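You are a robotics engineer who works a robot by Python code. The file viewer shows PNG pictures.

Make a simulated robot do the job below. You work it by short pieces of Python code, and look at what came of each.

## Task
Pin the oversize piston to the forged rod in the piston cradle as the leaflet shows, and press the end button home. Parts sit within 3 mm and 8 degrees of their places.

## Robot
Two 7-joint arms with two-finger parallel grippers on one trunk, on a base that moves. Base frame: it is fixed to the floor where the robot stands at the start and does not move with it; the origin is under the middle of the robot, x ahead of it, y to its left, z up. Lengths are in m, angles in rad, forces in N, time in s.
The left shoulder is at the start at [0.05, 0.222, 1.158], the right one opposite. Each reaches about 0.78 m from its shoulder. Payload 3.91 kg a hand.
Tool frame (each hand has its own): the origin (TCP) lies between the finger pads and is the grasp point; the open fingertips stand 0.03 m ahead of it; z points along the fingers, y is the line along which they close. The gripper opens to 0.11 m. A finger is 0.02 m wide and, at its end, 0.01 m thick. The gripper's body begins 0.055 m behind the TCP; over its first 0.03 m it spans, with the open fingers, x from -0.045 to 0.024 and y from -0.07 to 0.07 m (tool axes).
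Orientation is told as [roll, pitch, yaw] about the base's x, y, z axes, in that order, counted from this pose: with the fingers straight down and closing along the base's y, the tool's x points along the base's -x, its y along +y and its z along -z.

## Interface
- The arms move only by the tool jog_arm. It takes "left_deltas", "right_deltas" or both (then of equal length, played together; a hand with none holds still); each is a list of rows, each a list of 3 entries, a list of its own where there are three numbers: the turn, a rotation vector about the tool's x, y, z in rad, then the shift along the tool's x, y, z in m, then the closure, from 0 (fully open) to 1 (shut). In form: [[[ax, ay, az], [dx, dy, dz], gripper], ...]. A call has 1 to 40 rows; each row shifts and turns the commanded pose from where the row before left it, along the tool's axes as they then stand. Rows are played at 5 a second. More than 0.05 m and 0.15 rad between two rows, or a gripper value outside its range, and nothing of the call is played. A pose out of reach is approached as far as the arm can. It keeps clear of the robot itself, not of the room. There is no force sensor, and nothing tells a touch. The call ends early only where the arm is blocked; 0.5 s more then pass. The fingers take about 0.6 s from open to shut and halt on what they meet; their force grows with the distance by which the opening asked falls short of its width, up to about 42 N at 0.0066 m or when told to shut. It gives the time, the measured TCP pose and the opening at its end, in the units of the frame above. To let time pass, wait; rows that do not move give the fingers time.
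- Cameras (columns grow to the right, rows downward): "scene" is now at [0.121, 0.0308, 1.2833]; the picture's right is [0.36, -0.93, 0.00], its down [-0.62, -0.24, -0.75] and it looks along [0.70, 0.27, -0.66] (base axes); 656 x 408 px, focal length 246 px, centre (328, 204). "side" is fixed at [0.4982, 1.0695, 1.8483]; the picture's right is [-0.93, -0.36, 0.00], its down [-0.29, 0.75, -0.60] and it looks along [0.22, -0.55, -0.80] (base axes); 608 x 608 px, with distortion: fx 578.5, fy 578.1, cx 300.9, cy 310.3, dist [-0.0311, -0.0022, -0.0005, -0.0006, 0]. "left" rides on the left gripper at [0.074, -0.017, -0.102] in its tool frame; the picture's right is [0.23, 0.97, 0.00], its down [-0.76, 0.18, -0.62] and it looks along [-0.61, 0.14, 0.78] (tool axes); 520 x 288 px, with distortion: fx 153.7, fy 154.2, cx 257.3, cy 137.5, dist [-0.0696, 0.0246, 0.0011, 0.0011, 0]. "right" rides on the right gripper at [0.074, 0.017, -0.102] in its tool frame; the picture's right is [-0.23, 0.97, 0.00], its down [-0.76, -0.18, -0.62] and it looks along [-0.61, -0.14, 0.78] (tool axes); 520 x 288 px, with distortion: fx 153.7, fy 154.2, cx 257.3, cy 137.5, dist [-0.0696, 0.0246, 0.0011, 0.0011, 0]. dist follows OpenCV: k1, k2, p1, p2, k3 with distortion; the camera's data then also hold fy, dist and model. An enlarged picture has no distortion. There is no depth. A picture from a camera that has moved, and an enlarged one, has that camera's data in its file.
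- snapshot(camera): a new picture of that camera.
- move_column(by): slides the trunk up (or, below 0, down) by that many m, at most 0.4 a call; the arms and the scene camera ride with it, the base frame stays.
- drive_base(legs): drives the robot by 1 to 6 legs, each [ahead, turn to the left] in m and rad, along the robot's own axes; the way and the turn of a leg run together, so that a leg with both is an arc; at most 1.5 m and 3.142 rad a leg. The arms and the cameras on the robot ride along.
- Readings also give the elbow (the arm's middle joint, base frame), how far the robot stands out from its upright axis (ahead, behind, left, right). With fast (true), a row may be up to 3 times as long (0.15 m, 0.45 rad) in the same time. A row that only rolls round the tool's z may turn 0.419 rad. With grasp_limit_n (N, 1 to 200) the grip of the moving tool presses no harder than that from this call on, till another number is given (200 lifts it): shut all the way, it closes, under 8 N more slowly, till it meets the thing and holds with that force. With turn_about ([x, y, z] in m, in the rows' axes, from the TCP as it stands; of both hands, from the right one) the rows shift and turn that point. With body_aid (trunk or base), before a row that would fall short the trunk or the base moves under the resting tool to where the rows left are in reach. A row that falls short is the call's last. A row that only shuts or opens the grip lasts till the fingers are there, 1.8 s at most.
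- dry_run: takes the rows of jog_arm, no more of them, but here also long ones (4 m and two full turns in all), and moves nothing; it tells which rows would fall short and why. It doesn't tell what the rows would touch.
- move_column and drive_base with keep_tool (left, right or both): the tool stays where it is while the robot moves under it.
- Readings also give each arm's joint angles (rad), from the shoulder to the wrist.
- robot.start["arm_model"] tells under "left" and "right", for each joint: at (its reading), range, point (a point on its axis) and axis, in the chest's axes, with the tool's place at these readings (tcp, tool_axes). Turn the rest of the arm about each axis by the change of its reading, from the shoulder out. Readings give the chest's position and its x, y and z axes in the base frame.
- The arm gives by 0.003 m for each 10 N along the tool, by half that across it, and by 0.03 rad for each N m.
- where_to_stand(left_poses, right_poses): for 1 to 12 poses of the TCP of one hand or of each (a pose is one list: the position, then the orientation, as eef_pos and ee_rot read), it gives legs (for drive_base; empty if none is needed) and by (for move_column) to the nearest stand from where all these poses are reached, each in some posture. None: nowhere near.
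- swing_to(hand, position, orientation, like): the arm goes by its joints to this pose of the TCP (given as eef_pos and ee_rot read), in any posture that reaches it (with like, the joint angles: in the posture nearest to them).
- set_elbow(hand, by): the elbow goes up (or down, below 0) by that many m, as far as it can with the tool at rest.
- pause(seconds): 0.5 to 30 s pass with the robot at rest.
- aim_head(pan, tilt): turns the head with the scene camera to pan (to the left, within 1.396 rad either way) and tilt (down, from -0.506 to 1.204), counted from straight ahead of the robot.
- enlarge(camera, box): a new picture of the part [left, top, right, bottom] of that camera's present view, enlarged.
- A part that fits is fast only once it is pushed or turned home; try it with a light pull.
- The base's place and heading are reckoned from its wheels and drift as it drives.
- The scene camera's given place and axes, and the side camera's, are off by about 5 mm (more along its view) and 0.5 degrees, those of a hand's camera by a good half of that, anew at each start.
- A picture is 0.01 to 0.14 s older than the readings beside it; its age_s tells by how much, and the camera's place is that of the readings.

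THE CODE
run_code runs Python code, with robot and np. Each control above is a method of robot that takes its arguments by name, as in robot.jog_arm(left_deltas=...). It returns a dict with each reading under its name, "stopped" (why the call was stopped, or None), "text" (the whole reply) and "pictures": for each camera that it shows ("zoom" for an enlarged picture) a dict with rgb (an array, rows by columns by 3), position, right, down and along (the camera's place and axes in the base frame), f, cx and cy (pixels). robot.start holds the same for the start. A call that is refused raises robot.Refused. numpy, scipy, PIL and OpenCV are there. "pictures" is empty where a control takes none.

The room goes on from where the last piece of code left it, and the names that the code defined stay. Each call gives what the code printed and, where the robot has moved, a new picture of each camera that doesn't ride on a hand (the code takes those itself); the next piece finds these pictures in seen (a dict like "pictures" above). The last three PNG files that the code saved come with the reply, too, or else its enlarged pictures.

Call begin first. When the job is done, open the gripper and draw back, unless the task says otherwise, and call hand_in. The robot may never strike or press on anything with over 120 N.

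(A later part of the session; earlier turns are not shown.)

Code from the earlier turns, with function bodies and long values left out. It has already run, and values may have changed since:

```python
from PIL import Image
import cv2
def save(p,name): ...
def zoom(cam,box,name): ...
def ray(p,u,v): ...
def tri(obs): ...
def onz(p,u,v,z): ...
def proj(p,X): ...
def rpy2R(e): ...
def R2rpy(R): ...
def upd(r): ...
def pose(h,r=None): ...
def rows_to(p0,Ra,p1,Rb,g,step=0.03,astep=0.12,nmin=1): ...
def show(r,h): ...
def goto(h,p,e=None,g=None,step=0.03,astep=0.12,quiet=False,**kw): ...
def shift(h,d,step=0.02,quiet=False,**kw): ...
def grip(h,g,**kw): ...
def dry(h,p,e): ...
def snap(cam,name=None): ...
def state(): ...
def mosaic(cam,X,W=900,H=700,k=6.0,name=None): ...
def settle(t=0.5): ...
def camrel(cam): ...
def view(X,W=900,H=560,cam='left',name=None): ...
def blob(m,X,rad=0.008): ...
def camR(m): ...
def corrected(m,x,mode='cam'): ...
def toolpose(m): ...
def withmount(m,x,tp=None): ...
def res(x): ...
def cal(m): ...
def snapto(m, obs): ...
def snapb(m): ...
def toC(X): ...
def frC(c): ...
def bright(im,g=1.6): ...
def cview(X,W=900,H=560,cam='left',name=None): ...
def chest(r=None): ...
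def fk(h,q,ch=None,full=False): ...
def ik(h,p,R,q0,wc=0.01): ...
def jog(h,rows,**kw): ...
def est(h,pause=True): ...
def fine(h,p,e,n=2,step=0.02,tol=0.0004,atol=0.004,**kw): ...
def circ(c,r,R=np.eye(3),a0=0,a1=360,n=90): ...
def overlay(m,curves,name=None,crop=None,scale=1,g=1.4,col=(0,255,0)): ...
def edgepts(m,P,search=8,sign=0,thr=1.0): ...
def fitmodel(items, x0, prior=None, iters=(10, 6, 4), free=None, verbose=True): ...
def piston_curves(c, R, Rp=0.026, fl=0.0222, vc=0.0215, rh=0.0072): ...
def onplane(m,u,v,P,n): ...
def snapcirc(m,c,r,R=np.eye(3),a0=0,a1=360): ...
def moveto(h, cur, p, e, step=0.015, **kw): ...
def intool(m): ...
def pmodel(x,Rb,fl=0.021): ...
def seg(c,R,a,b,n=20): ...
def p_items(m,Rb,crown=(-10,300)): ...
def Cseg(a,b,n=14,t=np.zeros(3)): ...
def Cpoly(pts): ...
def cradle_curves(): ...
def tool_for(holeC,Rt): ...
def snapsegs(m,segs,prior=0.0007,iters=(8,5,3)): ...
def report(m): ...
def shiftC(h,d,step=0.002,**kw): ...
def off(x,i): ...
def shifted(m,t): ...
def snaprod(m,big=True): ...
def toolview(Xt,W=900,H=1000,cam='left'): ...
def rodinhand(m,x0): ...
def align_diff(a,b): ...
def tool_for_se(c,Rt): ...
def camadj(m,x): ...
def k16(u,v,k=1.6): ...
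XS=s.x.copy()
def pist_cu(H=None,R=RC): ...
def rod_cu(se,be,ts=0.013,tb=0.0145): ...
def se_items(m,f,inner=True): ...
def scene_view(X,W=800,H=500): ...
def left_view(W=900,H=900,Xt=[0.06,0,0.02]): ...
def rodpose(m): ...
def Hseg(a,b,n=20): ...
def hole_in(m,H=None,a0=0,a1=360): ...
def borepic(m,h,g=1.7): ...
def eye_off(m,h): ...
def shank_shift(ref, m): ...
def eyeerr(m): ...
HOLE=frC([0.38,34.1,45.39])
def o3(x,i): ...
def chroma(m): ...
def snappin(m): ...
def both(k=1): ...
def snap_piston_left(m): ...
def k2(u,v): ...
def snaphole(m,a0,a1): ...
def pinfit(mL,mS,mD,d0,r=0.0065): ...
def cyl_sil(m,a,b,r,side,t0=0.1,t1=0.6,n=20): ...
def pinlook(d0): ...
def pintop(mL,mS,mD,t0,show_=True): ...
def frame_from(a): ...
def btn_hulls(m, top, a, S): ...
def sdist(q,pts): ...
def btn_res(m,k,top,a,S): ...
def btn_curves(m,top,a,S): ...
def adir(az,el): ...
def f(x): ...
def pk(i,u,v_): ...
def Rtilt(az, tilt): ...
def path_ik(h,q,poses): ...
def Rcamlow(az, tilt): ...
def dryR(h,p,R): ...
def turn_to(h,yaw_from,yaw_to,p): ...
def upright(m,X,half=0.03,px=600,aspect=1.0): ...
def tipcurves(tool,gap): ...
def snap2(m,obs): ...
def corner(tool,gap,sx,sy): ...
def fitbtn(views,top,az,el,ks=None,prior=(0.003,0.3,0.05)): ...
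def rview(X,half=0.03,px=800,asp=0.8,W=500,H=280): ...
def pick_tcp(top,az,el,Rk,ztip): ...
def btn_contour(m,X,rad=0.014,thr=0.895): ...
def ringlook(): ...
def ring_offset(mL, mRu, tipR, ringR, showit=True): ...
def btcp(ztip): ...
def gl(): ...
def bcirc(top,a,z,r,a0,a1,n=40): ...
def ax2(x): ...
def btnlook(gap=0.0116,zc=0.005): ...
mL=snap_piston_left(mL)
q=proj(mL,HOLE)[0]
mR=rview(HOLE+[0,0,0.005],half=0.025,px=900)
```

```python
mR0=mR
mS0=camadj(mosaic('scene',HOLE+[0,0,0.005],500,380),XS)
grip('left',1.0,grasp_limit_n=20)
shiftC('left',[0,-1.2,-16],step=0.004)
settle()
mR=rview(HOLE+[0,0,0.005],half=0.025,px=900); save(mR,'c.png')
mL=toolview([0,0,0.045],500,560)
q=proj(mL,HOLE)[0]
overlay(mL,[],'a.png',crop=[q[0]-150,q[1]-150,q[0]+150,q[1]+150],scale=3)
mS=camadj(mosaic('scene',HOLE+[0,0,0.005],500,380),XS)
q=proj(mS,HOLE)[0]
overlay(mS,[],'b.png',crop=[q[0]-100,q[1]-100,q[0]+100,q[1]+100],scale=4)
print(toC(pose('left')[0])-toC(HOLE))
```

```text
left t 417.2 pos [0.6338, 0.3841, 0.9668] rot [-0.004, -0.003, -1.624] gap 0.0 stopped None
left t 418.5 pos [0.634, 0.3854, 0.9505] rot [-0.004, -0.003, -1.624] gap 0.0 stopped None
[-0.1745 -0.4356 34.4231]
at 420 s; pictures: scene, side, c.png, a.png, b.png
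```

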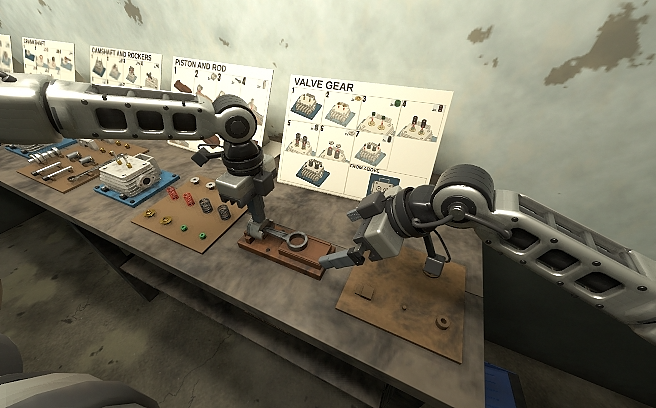

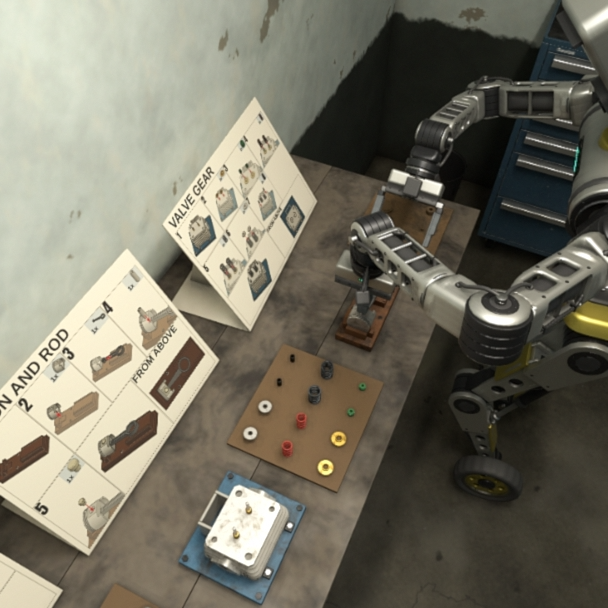

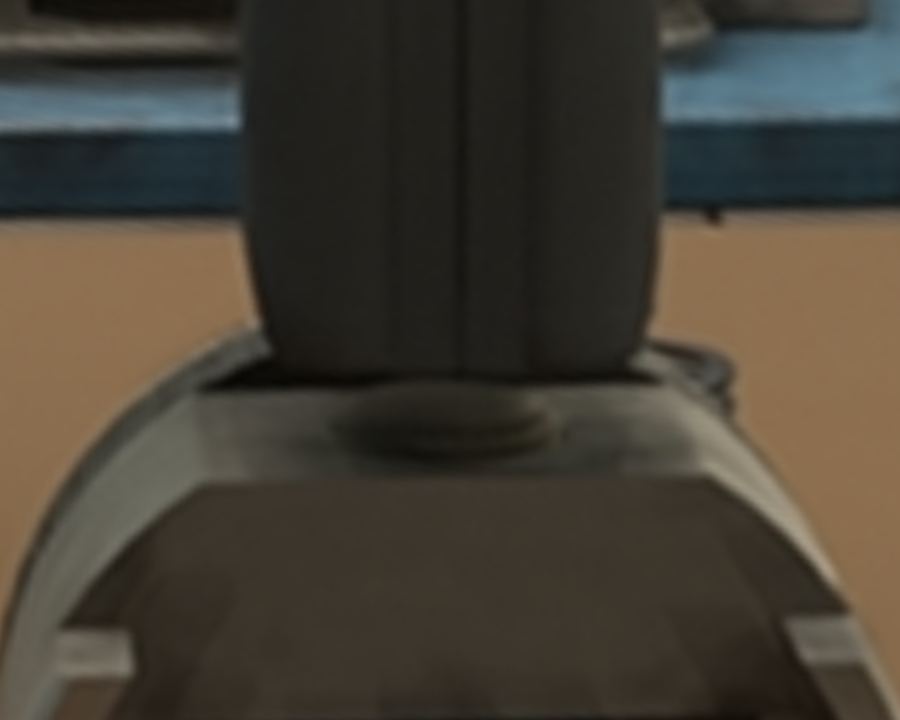

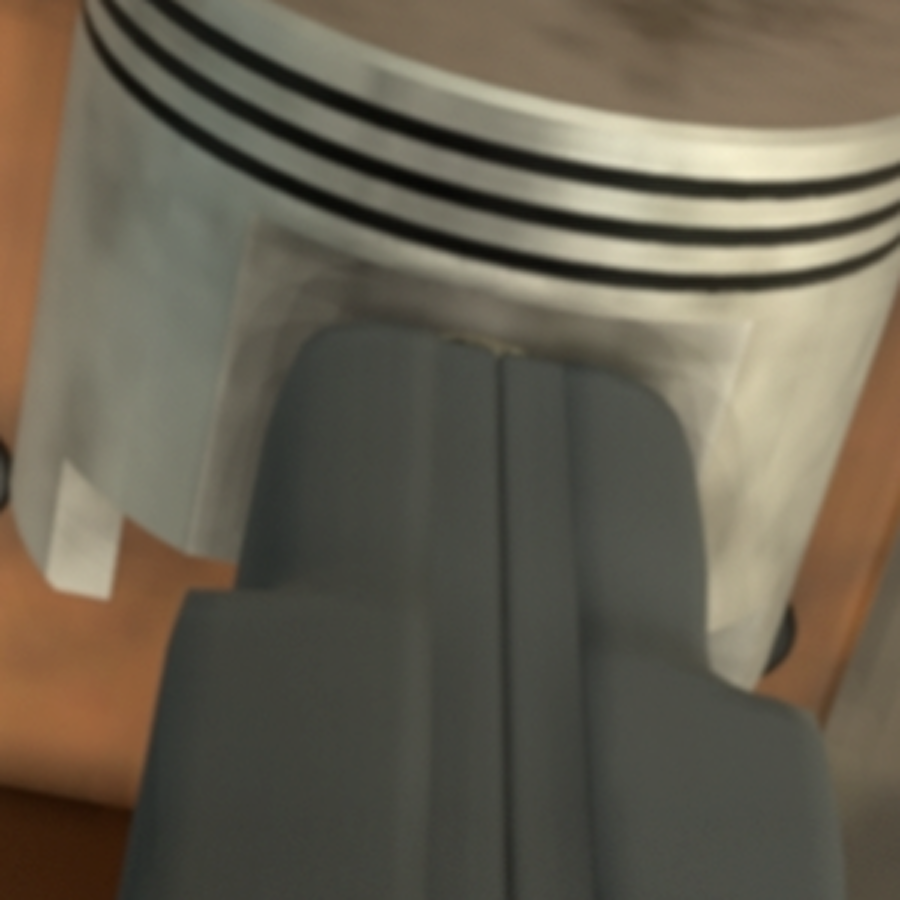

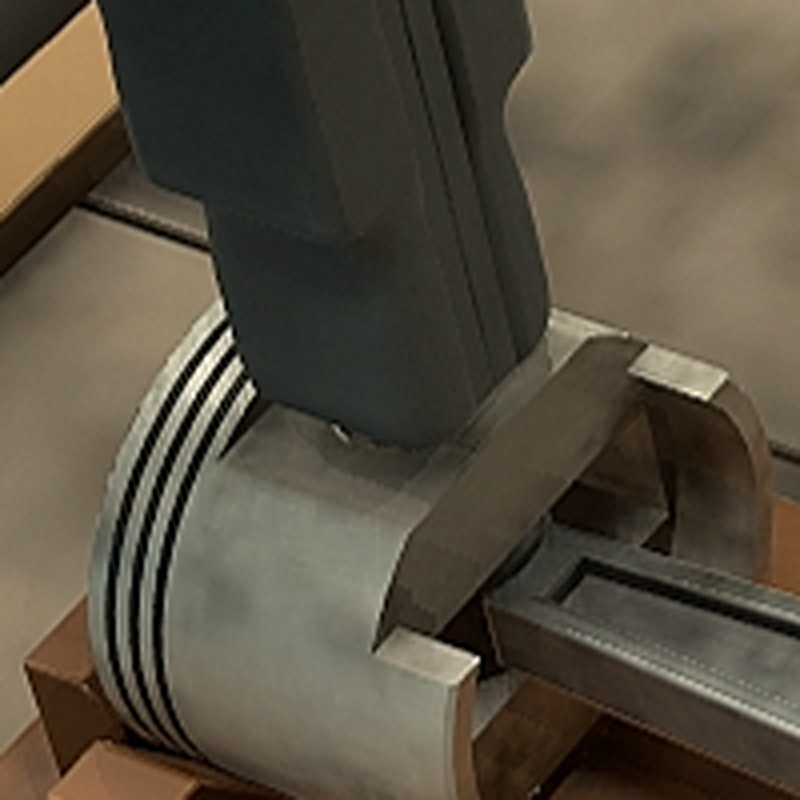

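```python
shiftC('left',[-0.1,-1.0,0])
ims=[];tot=0
def pressstep(d):
    global tot
    shiftC('left',[0,0,-d],step=0.001); tot+=d
    settle()
    m=rview(HOLE+[0,0,0.002],half=0.025,px=900)
    im=bright(m['rgb'],1.8)[230:470].copy()
    cv2.putText(im,'%.1f'%tot,(10,30),0,1,(0,255,0),2)
    ims.append(im); print(tot,toC(pose('left')[0])-toC(HOLE))
for d in (2.5,1.5,1.5,1.5): pressstep(d)
Image.fromarray(np.vstack(ims)).save('a.png')
```

```text
left t 420.4 pos [0.6331, 0.3837, 0.9521] rot [-0.004, -0.003, -1.624] gap 0.0 stopped None
left t 421.4 pos [0.634, 0.3833, 0.9492] rot [-0.004, -0.003, -1.624] gap 0.0 stopped None
2.5 [ 0.0376 -2.6277 32.9231]
left t 423.0 pos [0.6343, 0.3827, 0.9486] rot [-0.004, -0.003, -1.624] gap 0.0 stopped None
4.0 [ 0.2679 -3.2167 32.1231]
left t 424.5 pos [0.6344, 0.3826, 0.9485] rot [-0.002, -0.003, -1.624] gap 0.0 stopped None
5.5 [ 0.2679 -3.2167 32.1231]
left t 426.1 pos [0.6344, 0.3825, 0.9484] rot [-0.002, -0.001, -1.624] gap 0.0 stopped None
7.0 [ 0.4779 -3.4062 32.0231]
at 427 s; pictures: scene, side, a.png
```

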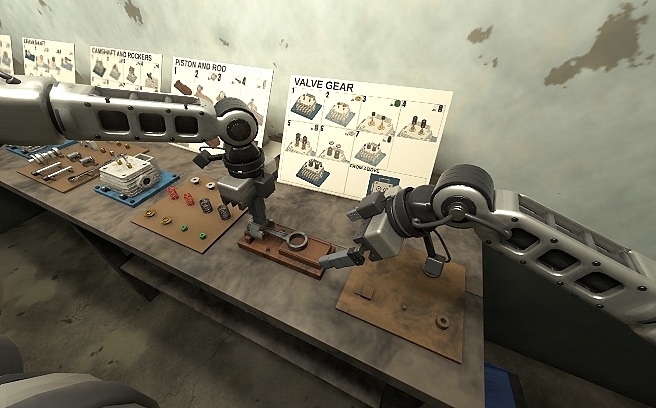

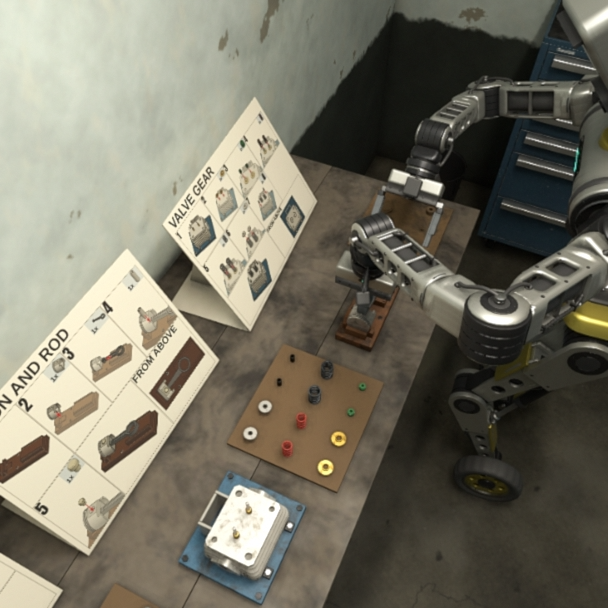

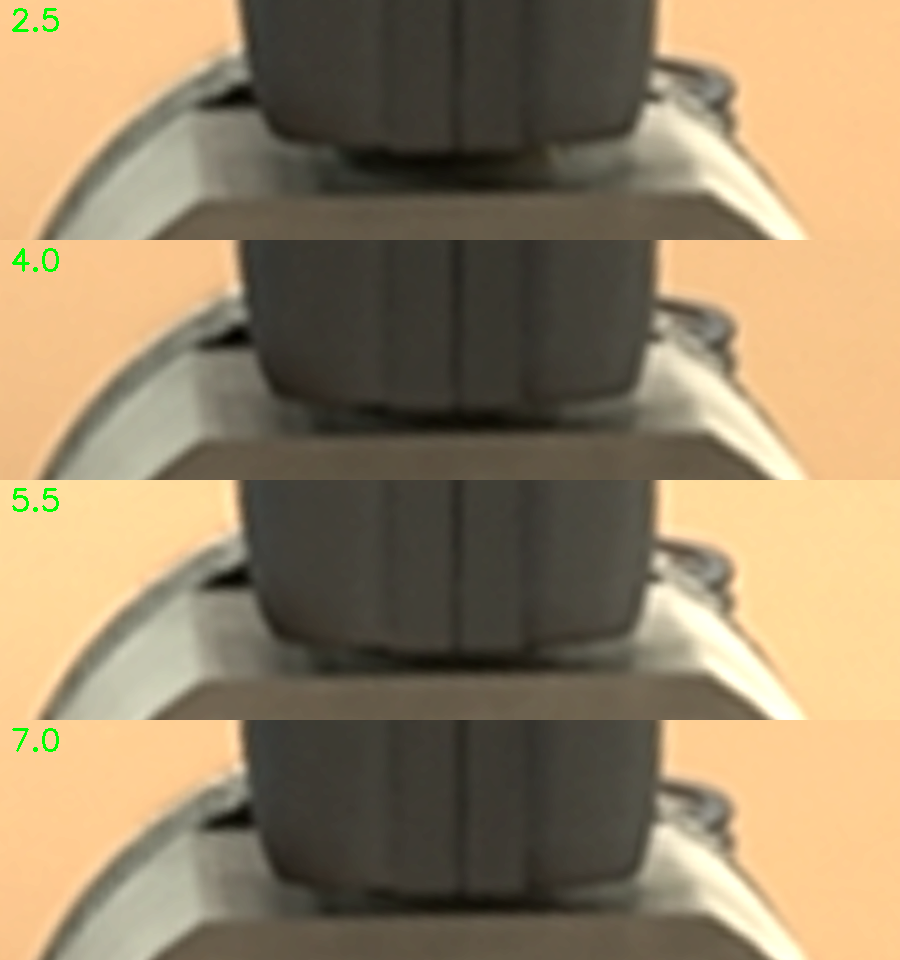

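```python
ims=ims[-1:]
for d in (3,3,3): pressstep(d)
Image.fromarray(np.vstack(ims)).save('a.png')
```

```text
left t 428.2 pos [0.6344, 0.3824, 0.9484] rot [0.0, -0.001, -1.62] gap 0.0 stopped None
10.0 [ 0.378  -3.4113 32.0231]
left t 430.2 pos [0.6344, 0.3823, 0.9484] rot [0.001, 0.0, -1.62] gap 0.0 stopped None
13.0 [ 0.4881 -3.606  31.9231]
left t 432.2 pos [0.6343, 0.3822, 0.9483] rot [0.006, 0.005, -1.624] gap 0.0 stopped None
16.0 [ 0.7724 -3.291  30.3231]
at 433 s; pictures: scene, side, a.png
```

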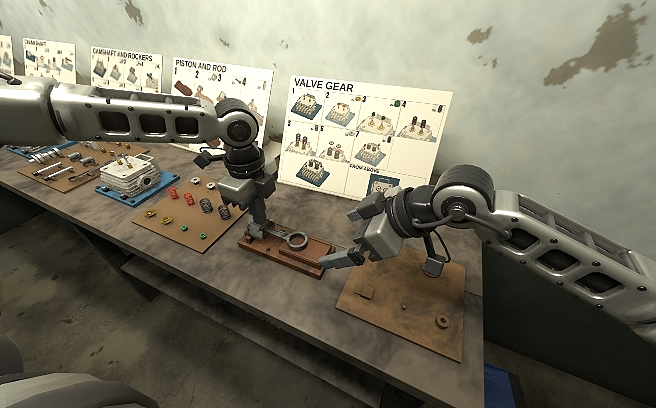

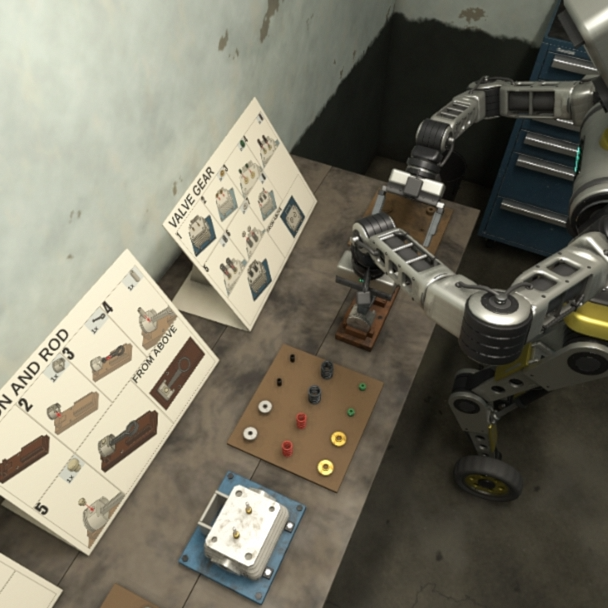

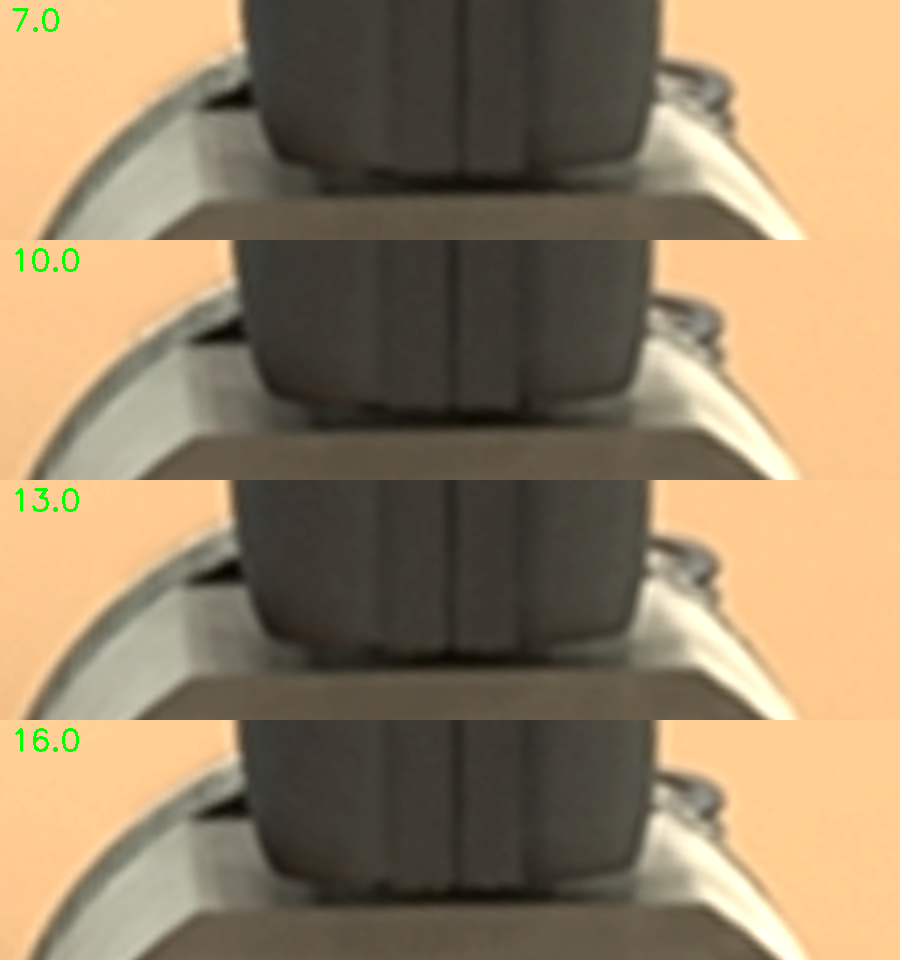

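```python
shiftC('left',[0,0,16],step=0.004)
shiftC('left',[0,1.5,20],step=0.005)
grip('left',0.75)
settle()
mR1=rview(HOLE+[0,0,0.005],half=0.025,px=900)
A=np.vstack([bright(mR0['rgb'],1.4)[330:500,150:750],bright(mR1['rgb'],1.4)[330:500,150:750]])
Image.fromarray(cv2.resize(A,None,fx=2,fy=2,interpolation=cv2.INTER_CUBIC)).save('a.png')
mS1=camadj(mosaic('scene',HOLE+[0,0,0.005],500,380),XS)
o=[]
for m in (mS0,mS1):
    q=proj(m,HOLE)[0]; o.append(overlay(m,[],None,crop=[q[0]-50,q[1]-50,q[0]+50,q[1]+50],scale=6)[:594,:594])
Image.fromarray(np.hstack(o)).save('b.png')
mL=toolview([0,0,0.045],500,560)
q=proj(mL,HOLE)[0]
overlay(mL,[],'c.png',crop=[q[0]-150,q[1]-150,q[0]+150,q[1]+150],scale=3)
```

```text
left t 434.6 pos [0.6336, 0.3837, 0.9525] rot [-0.005, -0.002, -1.623] gap 0.0 stopped None
left t 435.9 pos [0.6341, 0.3845, 0.972] rot [-0.005, -0.002, -1.623] gap 0.0 stopped None
left t 436.5 pos [0.6341, 0.3845, 0.9721] rot [-0.005, -0.002, -1.623] gap 0.0282 stopped None
at 438 s; pictures: scene, side, a.png, b.png, c.png
```

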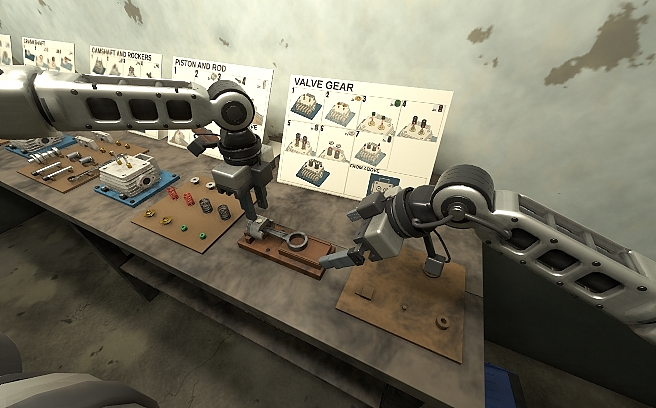

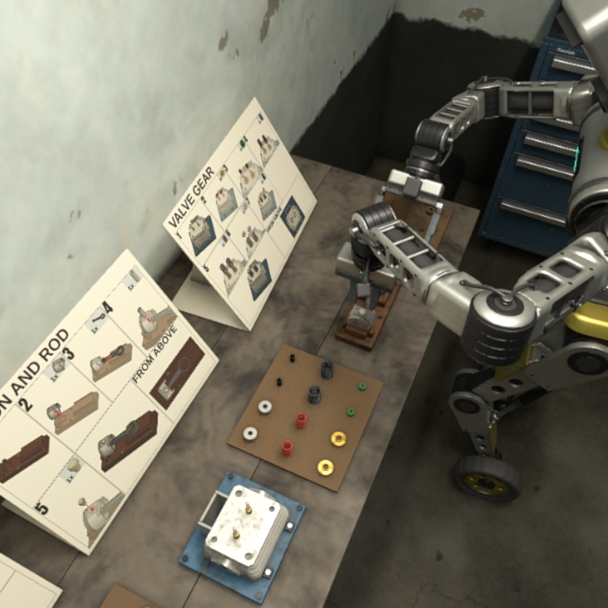

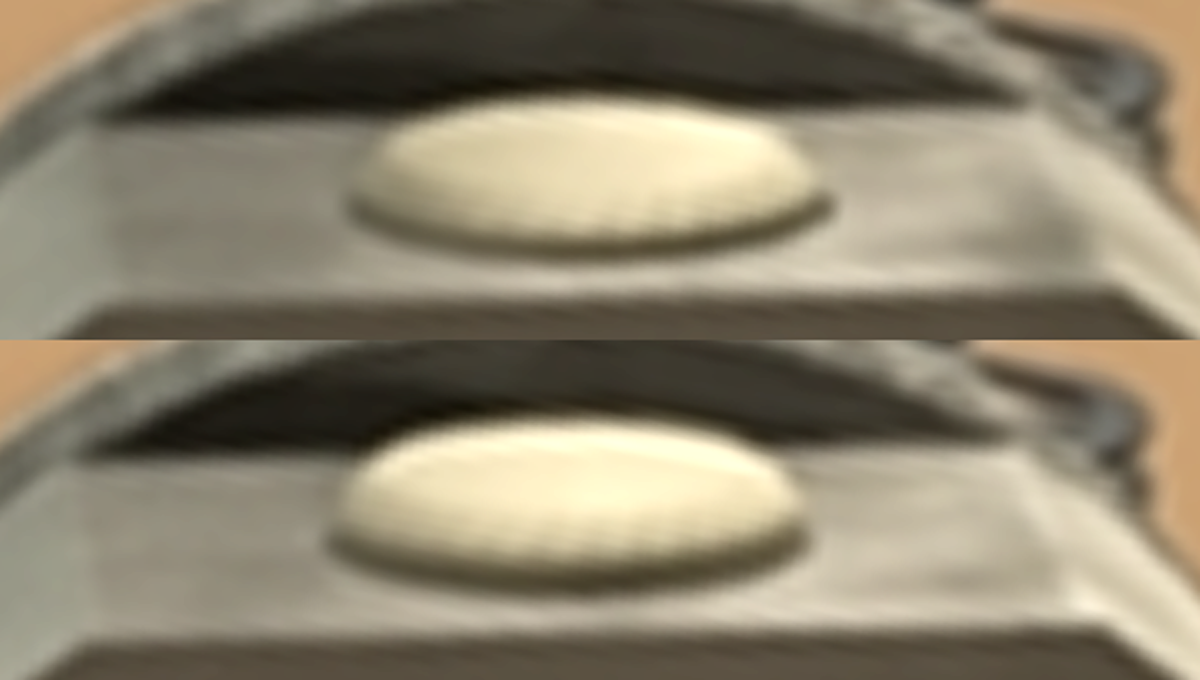

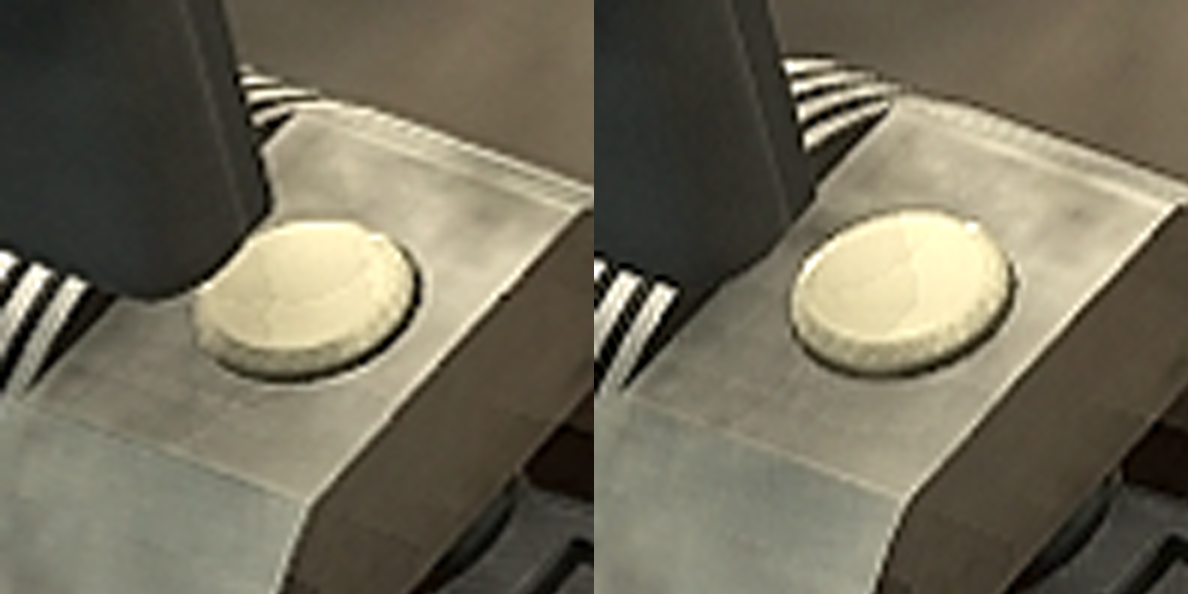

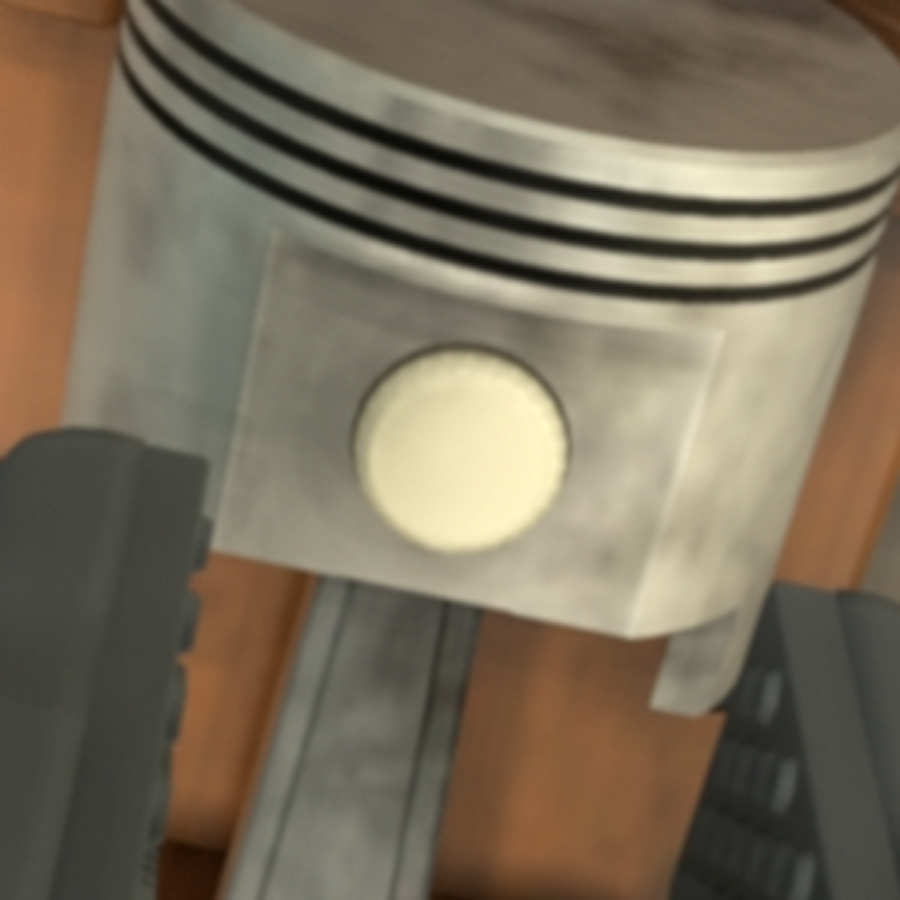

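```python
o=[]
for m in (mS0,mS1):
    q=proj(m,HOLE)[0]; o.append(overlay(m,[],None,crop=[q[0]-90,q[1]-60,q[0]+200,q[1]+150],scale=2)[:410,:570])
Image.fromarray(np.hstack(o)).save('a.png')
z=robot.enlarge(camera='side',box=[50,455,170,575])['pictures']['zoom']
z2=robot.enlarge(camera='side',box=[110,265,230,425])['pictures']['zoom']
Image.fromarray(z['rgb']).save('b.png'); Image.fromarray(z2['rgb']).save('c.png')
for nm,m in (('before',mR0),('after',mR1)):
    g=m['rgb'].astype(float).mean(2)
    out=[]
    for (x0,x1,y0,y1,s) in ((420,460,360,395,1),(240,300,370,400,1),(590,630,370,400,1),(420,460,465,495,-1),(420,460,450,470,1)):
        pr=g[y0:y1,x0:x1].mean(1); d=np.gradient(pr)*s; k=np.argmax(d); w=np.clip(d-0.5*d[k],0,None)
        out.append(y0+(w*np.arange(len(w))).sum()/w.sum())
    print(nm,np.round(out,1))
```

```text
before [379.5 389.8 383.9 477.3 462.5]
after [370.8 388.6 382.8 475.3 459.4]
at 438 s; pictures: a.png, b.png, c.png
```

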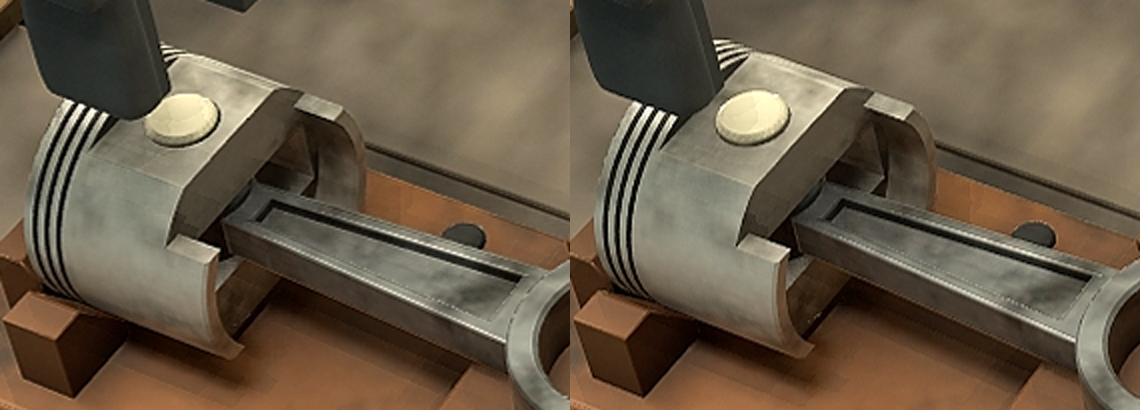

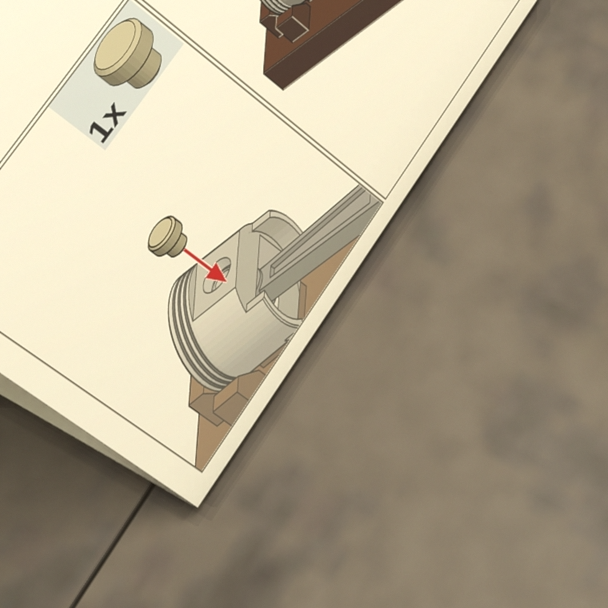

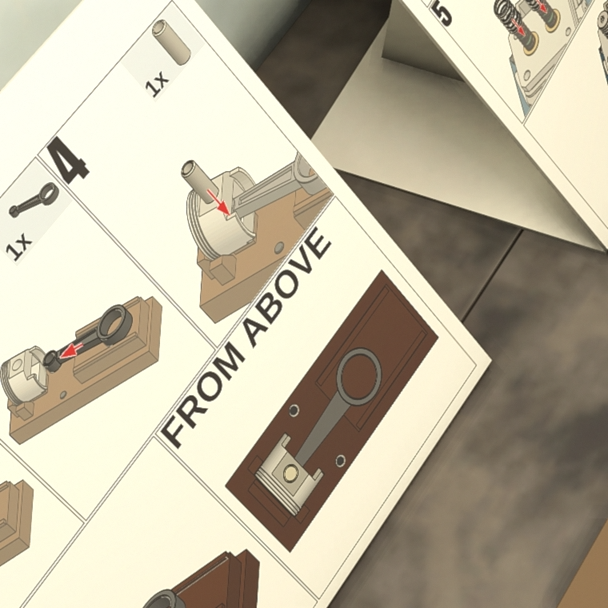

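```python
z=robot.enlarge(camera='side',box=[75,395,176,496])['pictures']['zoom']
im=Image.fromarray(z['rgb']); im.save('a.png')
im2=im.crop((110,250,330,470)).resize((1100,1100),Image.BICUBIC).rotate(-52,Image.BICUBIC); im2.save('b.png')
```

```text
at 438 s; pictures: a.png, b.png
```

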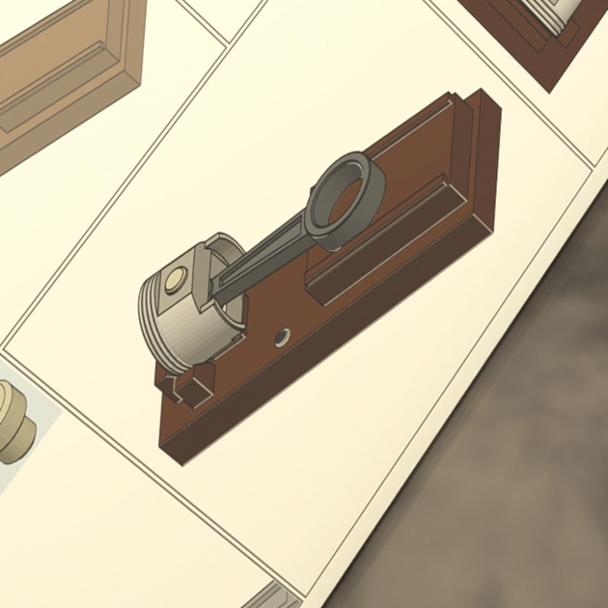

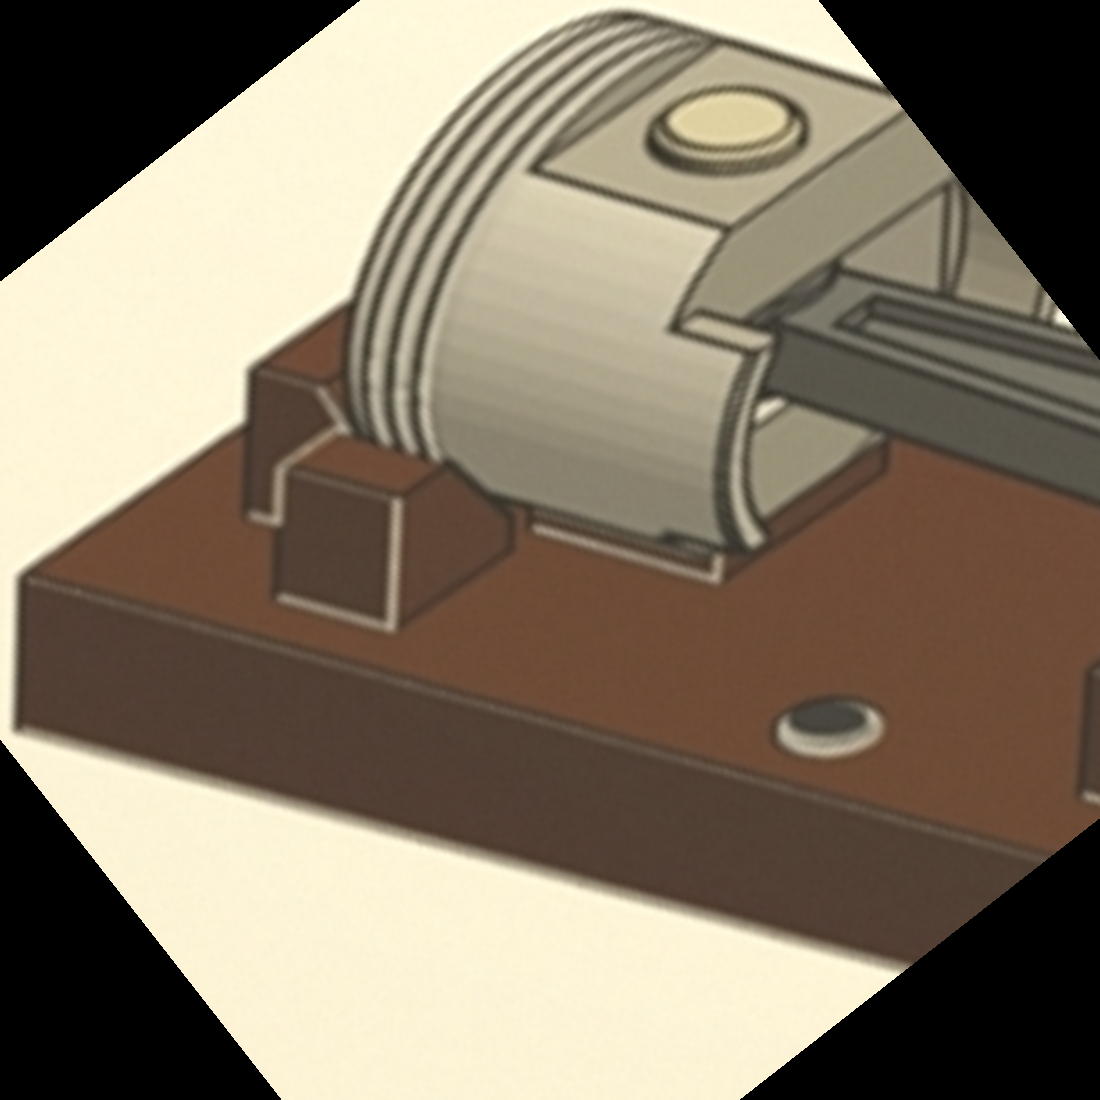

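```python
grip('left',0.83)
shiftC('left',[0,-0.6,-20],step=0.005)
shiftC('left',[0,0,-4],step=0.001)
settle()
mR=rview(HOLE+[0,0,0.005],half=0.025,px=900); Image.fromarray(bright(mR['rgb'],1.5)).save('c.png')
mL=toolview([0,0,0.045],500,560)
q=proj(mL,HOLE)[0]
overlay(mL,[],'a.png',crop=[q[0]-150,q[1]-150,q[0]+150,q[1]+150],scale=3)
print(toC(pose('left')[0])-toC(HOLE))
```

```text
left t 438.6 pos [0.6341, 0.3845, 0.972] rot [-0.005, -0.002, -1.623] gap 0.02 stopped None
left t 440.0 pos [0.6333, 0.3843, 0.951] rot [-0.005, -0.002, -1.623] gap 0.0187 stopped None
left t 441.1 pos [0.6342, 0.3838, 0.949] rot [-0.005, -0.002, -1.623] gap 0.0187 stopped None
[ 0.1069 -2.0233 32.8231]
at 443 s; pictures: scene, side, c.png, a.png
```

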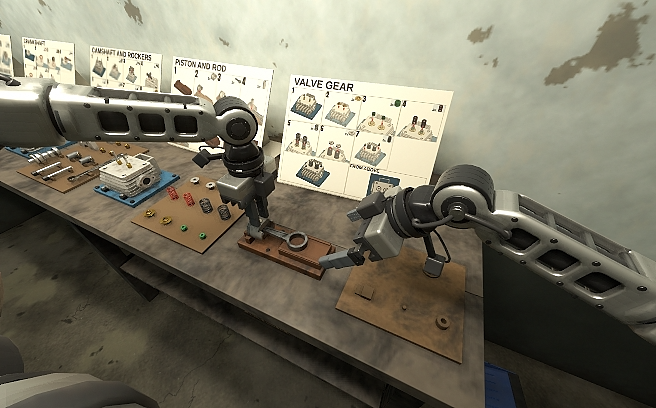

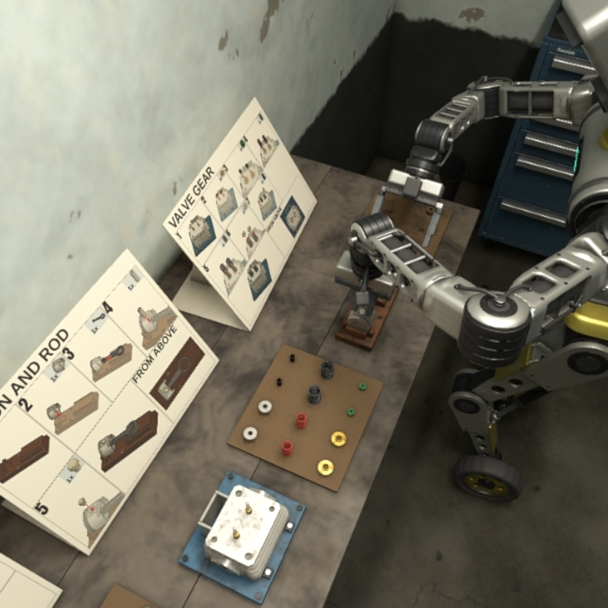

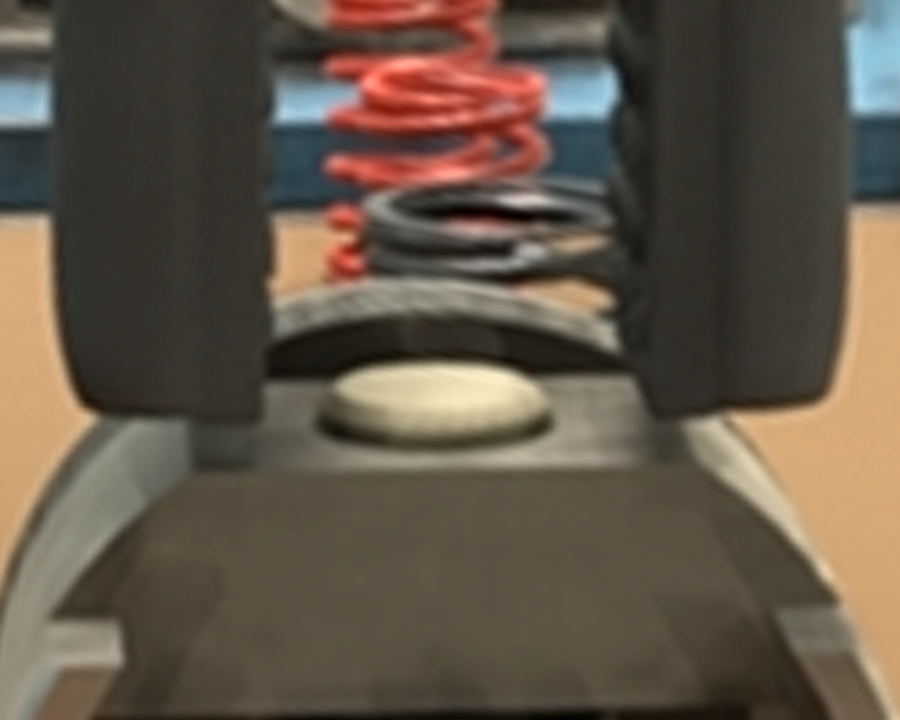

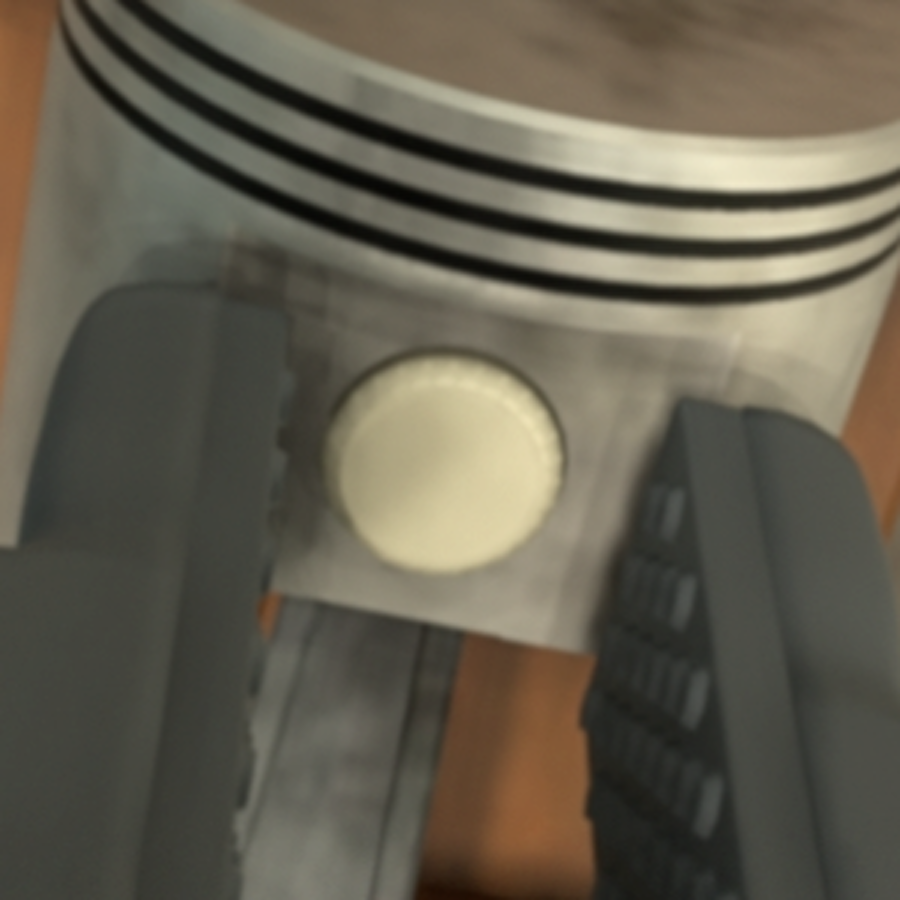

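```python
shiftC('left',[-0.3,0,-2.8],step=0.001)
ims=[]
def rl(t):
    settle(); m=rview(HOLE+[0,0,0.002],half=0.025,px=900)
    im=bright(m['rgb'],1.8)[230:470].copy(); cv2.putText(im,t,(10,30),0,1,(0,255,0),2); ims.append(im)
rl('down')
grip('left',1.0,grasp_limit_n=3)
grip('left',1.0)
rl('pinch')
Image.fromarray(np.vstack(ims)).save('a.png')
```

```text
left t 443.5 pos [0.6331, 0.3838, 0.9473] rot [-0.005, -0.002, -1.623] gap 0.0187 stopped None
left t 445.7 pos [0.6335, 0.3836, 0.9473] rot [-0.006, 0.0, -1.623] gap 0.0122 stopped None
left t 446.0 pos [0.6335, 0.3836, 0.9473] rot [-0.006, 0.0, -1.623] gap 0.0123 stopped None
at 447 s; pictures: scene, side, a.png
```

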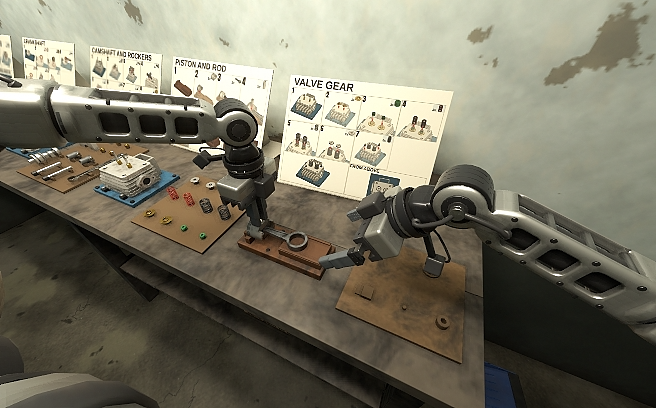

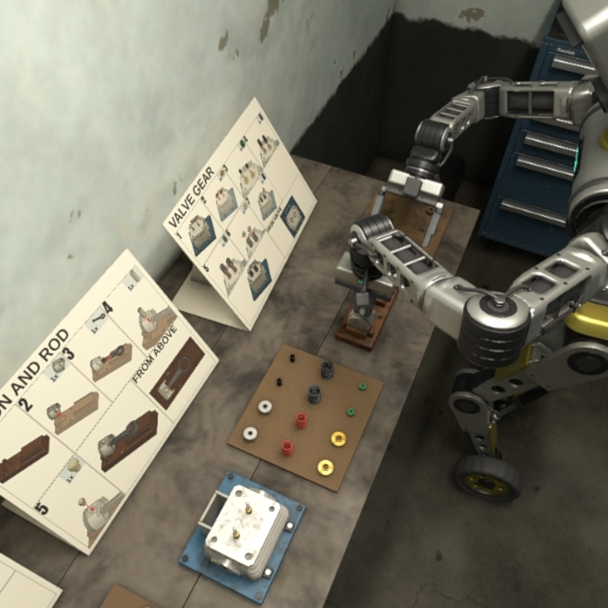

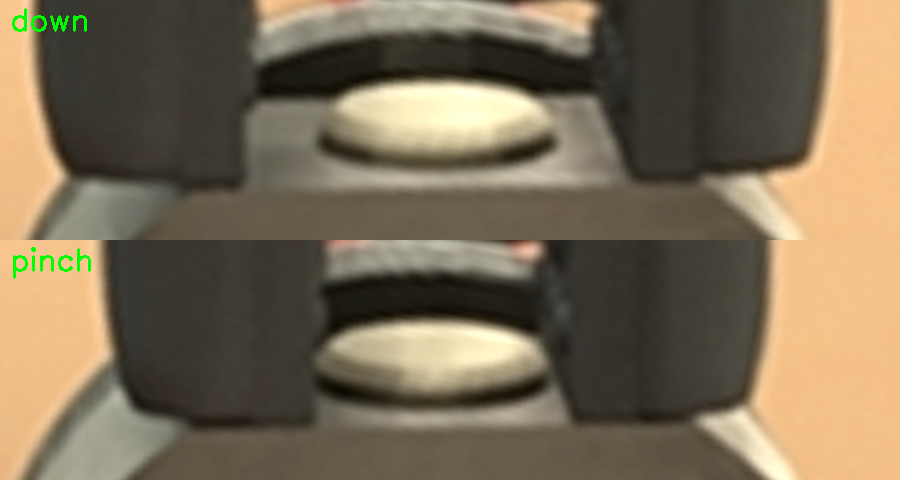

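```python
ims=ims[-1:]
shiftC('left',[0,0,1.0],step=0.0005); rl('+1')
shiftC('left',[0,0,1.0],step=0.0005); rl('+2')
Image.fromarray(np.vstack(ims)).save('a.png')
```

```text
left t 447.7 pos [0.6334, 0.3837, 0.9473] rot [-0.007, -0.003, -1.623] gap 0.0123 stopped None
left t 449.5 pos [0.6338, 0.3851, 0.9461] rot [-0.007, -0.003, -1.623] gap 0.0123 stopped None
at 451 s; pictures: scene, side, a.png
```

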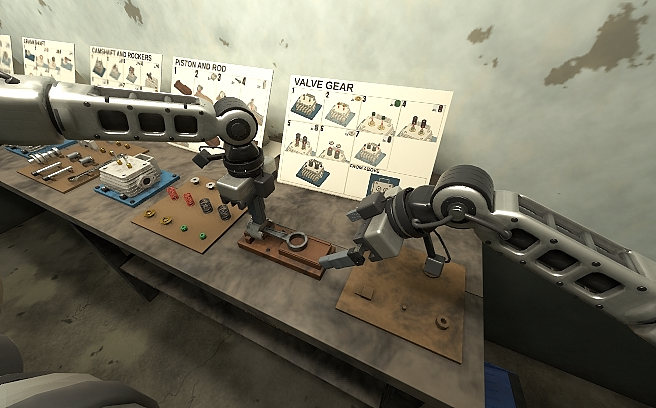

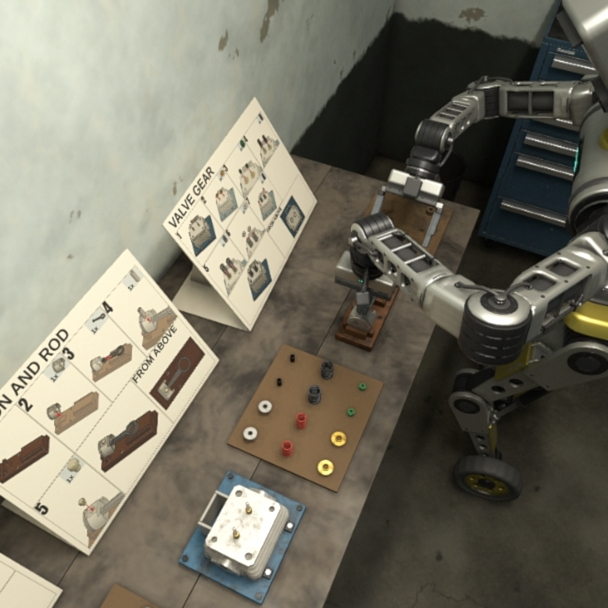

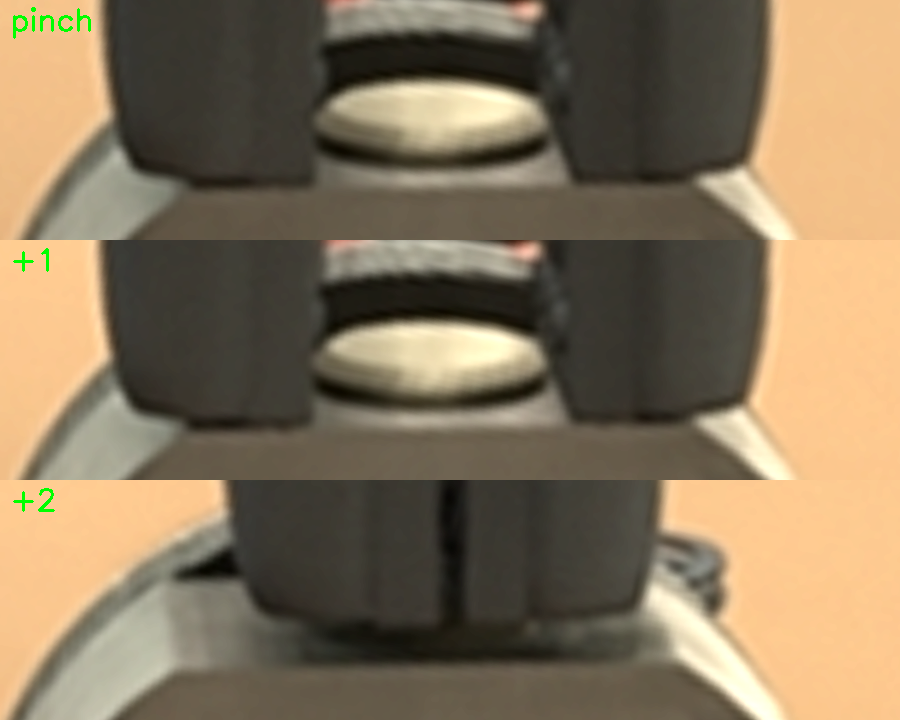

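```python
shiftC('left',[0,0,30],step=0.006)
grip('left',0.0,grasp_limit_n=200)
shift('left',[0,0,0.02])
settle()
mR2=rview(HOLE+[0,0,0.005],half=0.025,px=900)
for nm,m in (('loose',mR0),('pressed',mR1),('pulled',mR2)):
    g=m['rgb'].astype(float).mean(2); out=[]
    for (x0,x1,y0,y1,s) in ((420,460,345,395,1),(240,300,360,405,1),(590,630,360,405,1),(420,460,462,495,-1)):
        pr=g[y0:y1,x0:x1].mean(1); d=np.gradient(pr)*s; k=np.argmax(d); w=np.clip(d-0.5*d[k],0,None)
        out.append(y0+(w*np.arange(len(w))).sum()/w.sum())
    print(nm,np.round(out,1),'top above back edge mm',round(((out[1]+out[2])/2-out[0])/18,2))
Image.fromarray(bright(mR2['rgb'],1.3)).save('a.png')
mS2=snapb(camadj(mosaic('scene',frC([0,-20,20]),800,560),XS))
overlay(mS2,[],'b.png',scale=1.3)
mL=cview(frC([0,0,30]),900,900)
overlay(mL,[],'c.png')
```

```text
left t 452.1 pos [0.6344, 0.3831, 0.9782] rot [-0.003, -0.003, -1.623] gap 0.0 stopped None
left t 453.0 pos [0.6346, 0.3831, 0.9778] rot [-0.003, -0.003, -1.623] gap 0.1099 stopped None
left t 453.8 pos [0.6338, 0.3851, 0.9986] rot [-0.003, -0.003, -1.623] gap 0.1099 stopped None
loose [379.5 389.8 383.9 477.3] top above back edge mm 0.41
pressed [370.8 388.6 382.8 475.3] top above back edge mm 0.83
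pulled [363.9 380.7 375.6 467.2] top above back edge mm 0.79
at 455 s; pictures: scene, side, a.png, b.png, c.png
```

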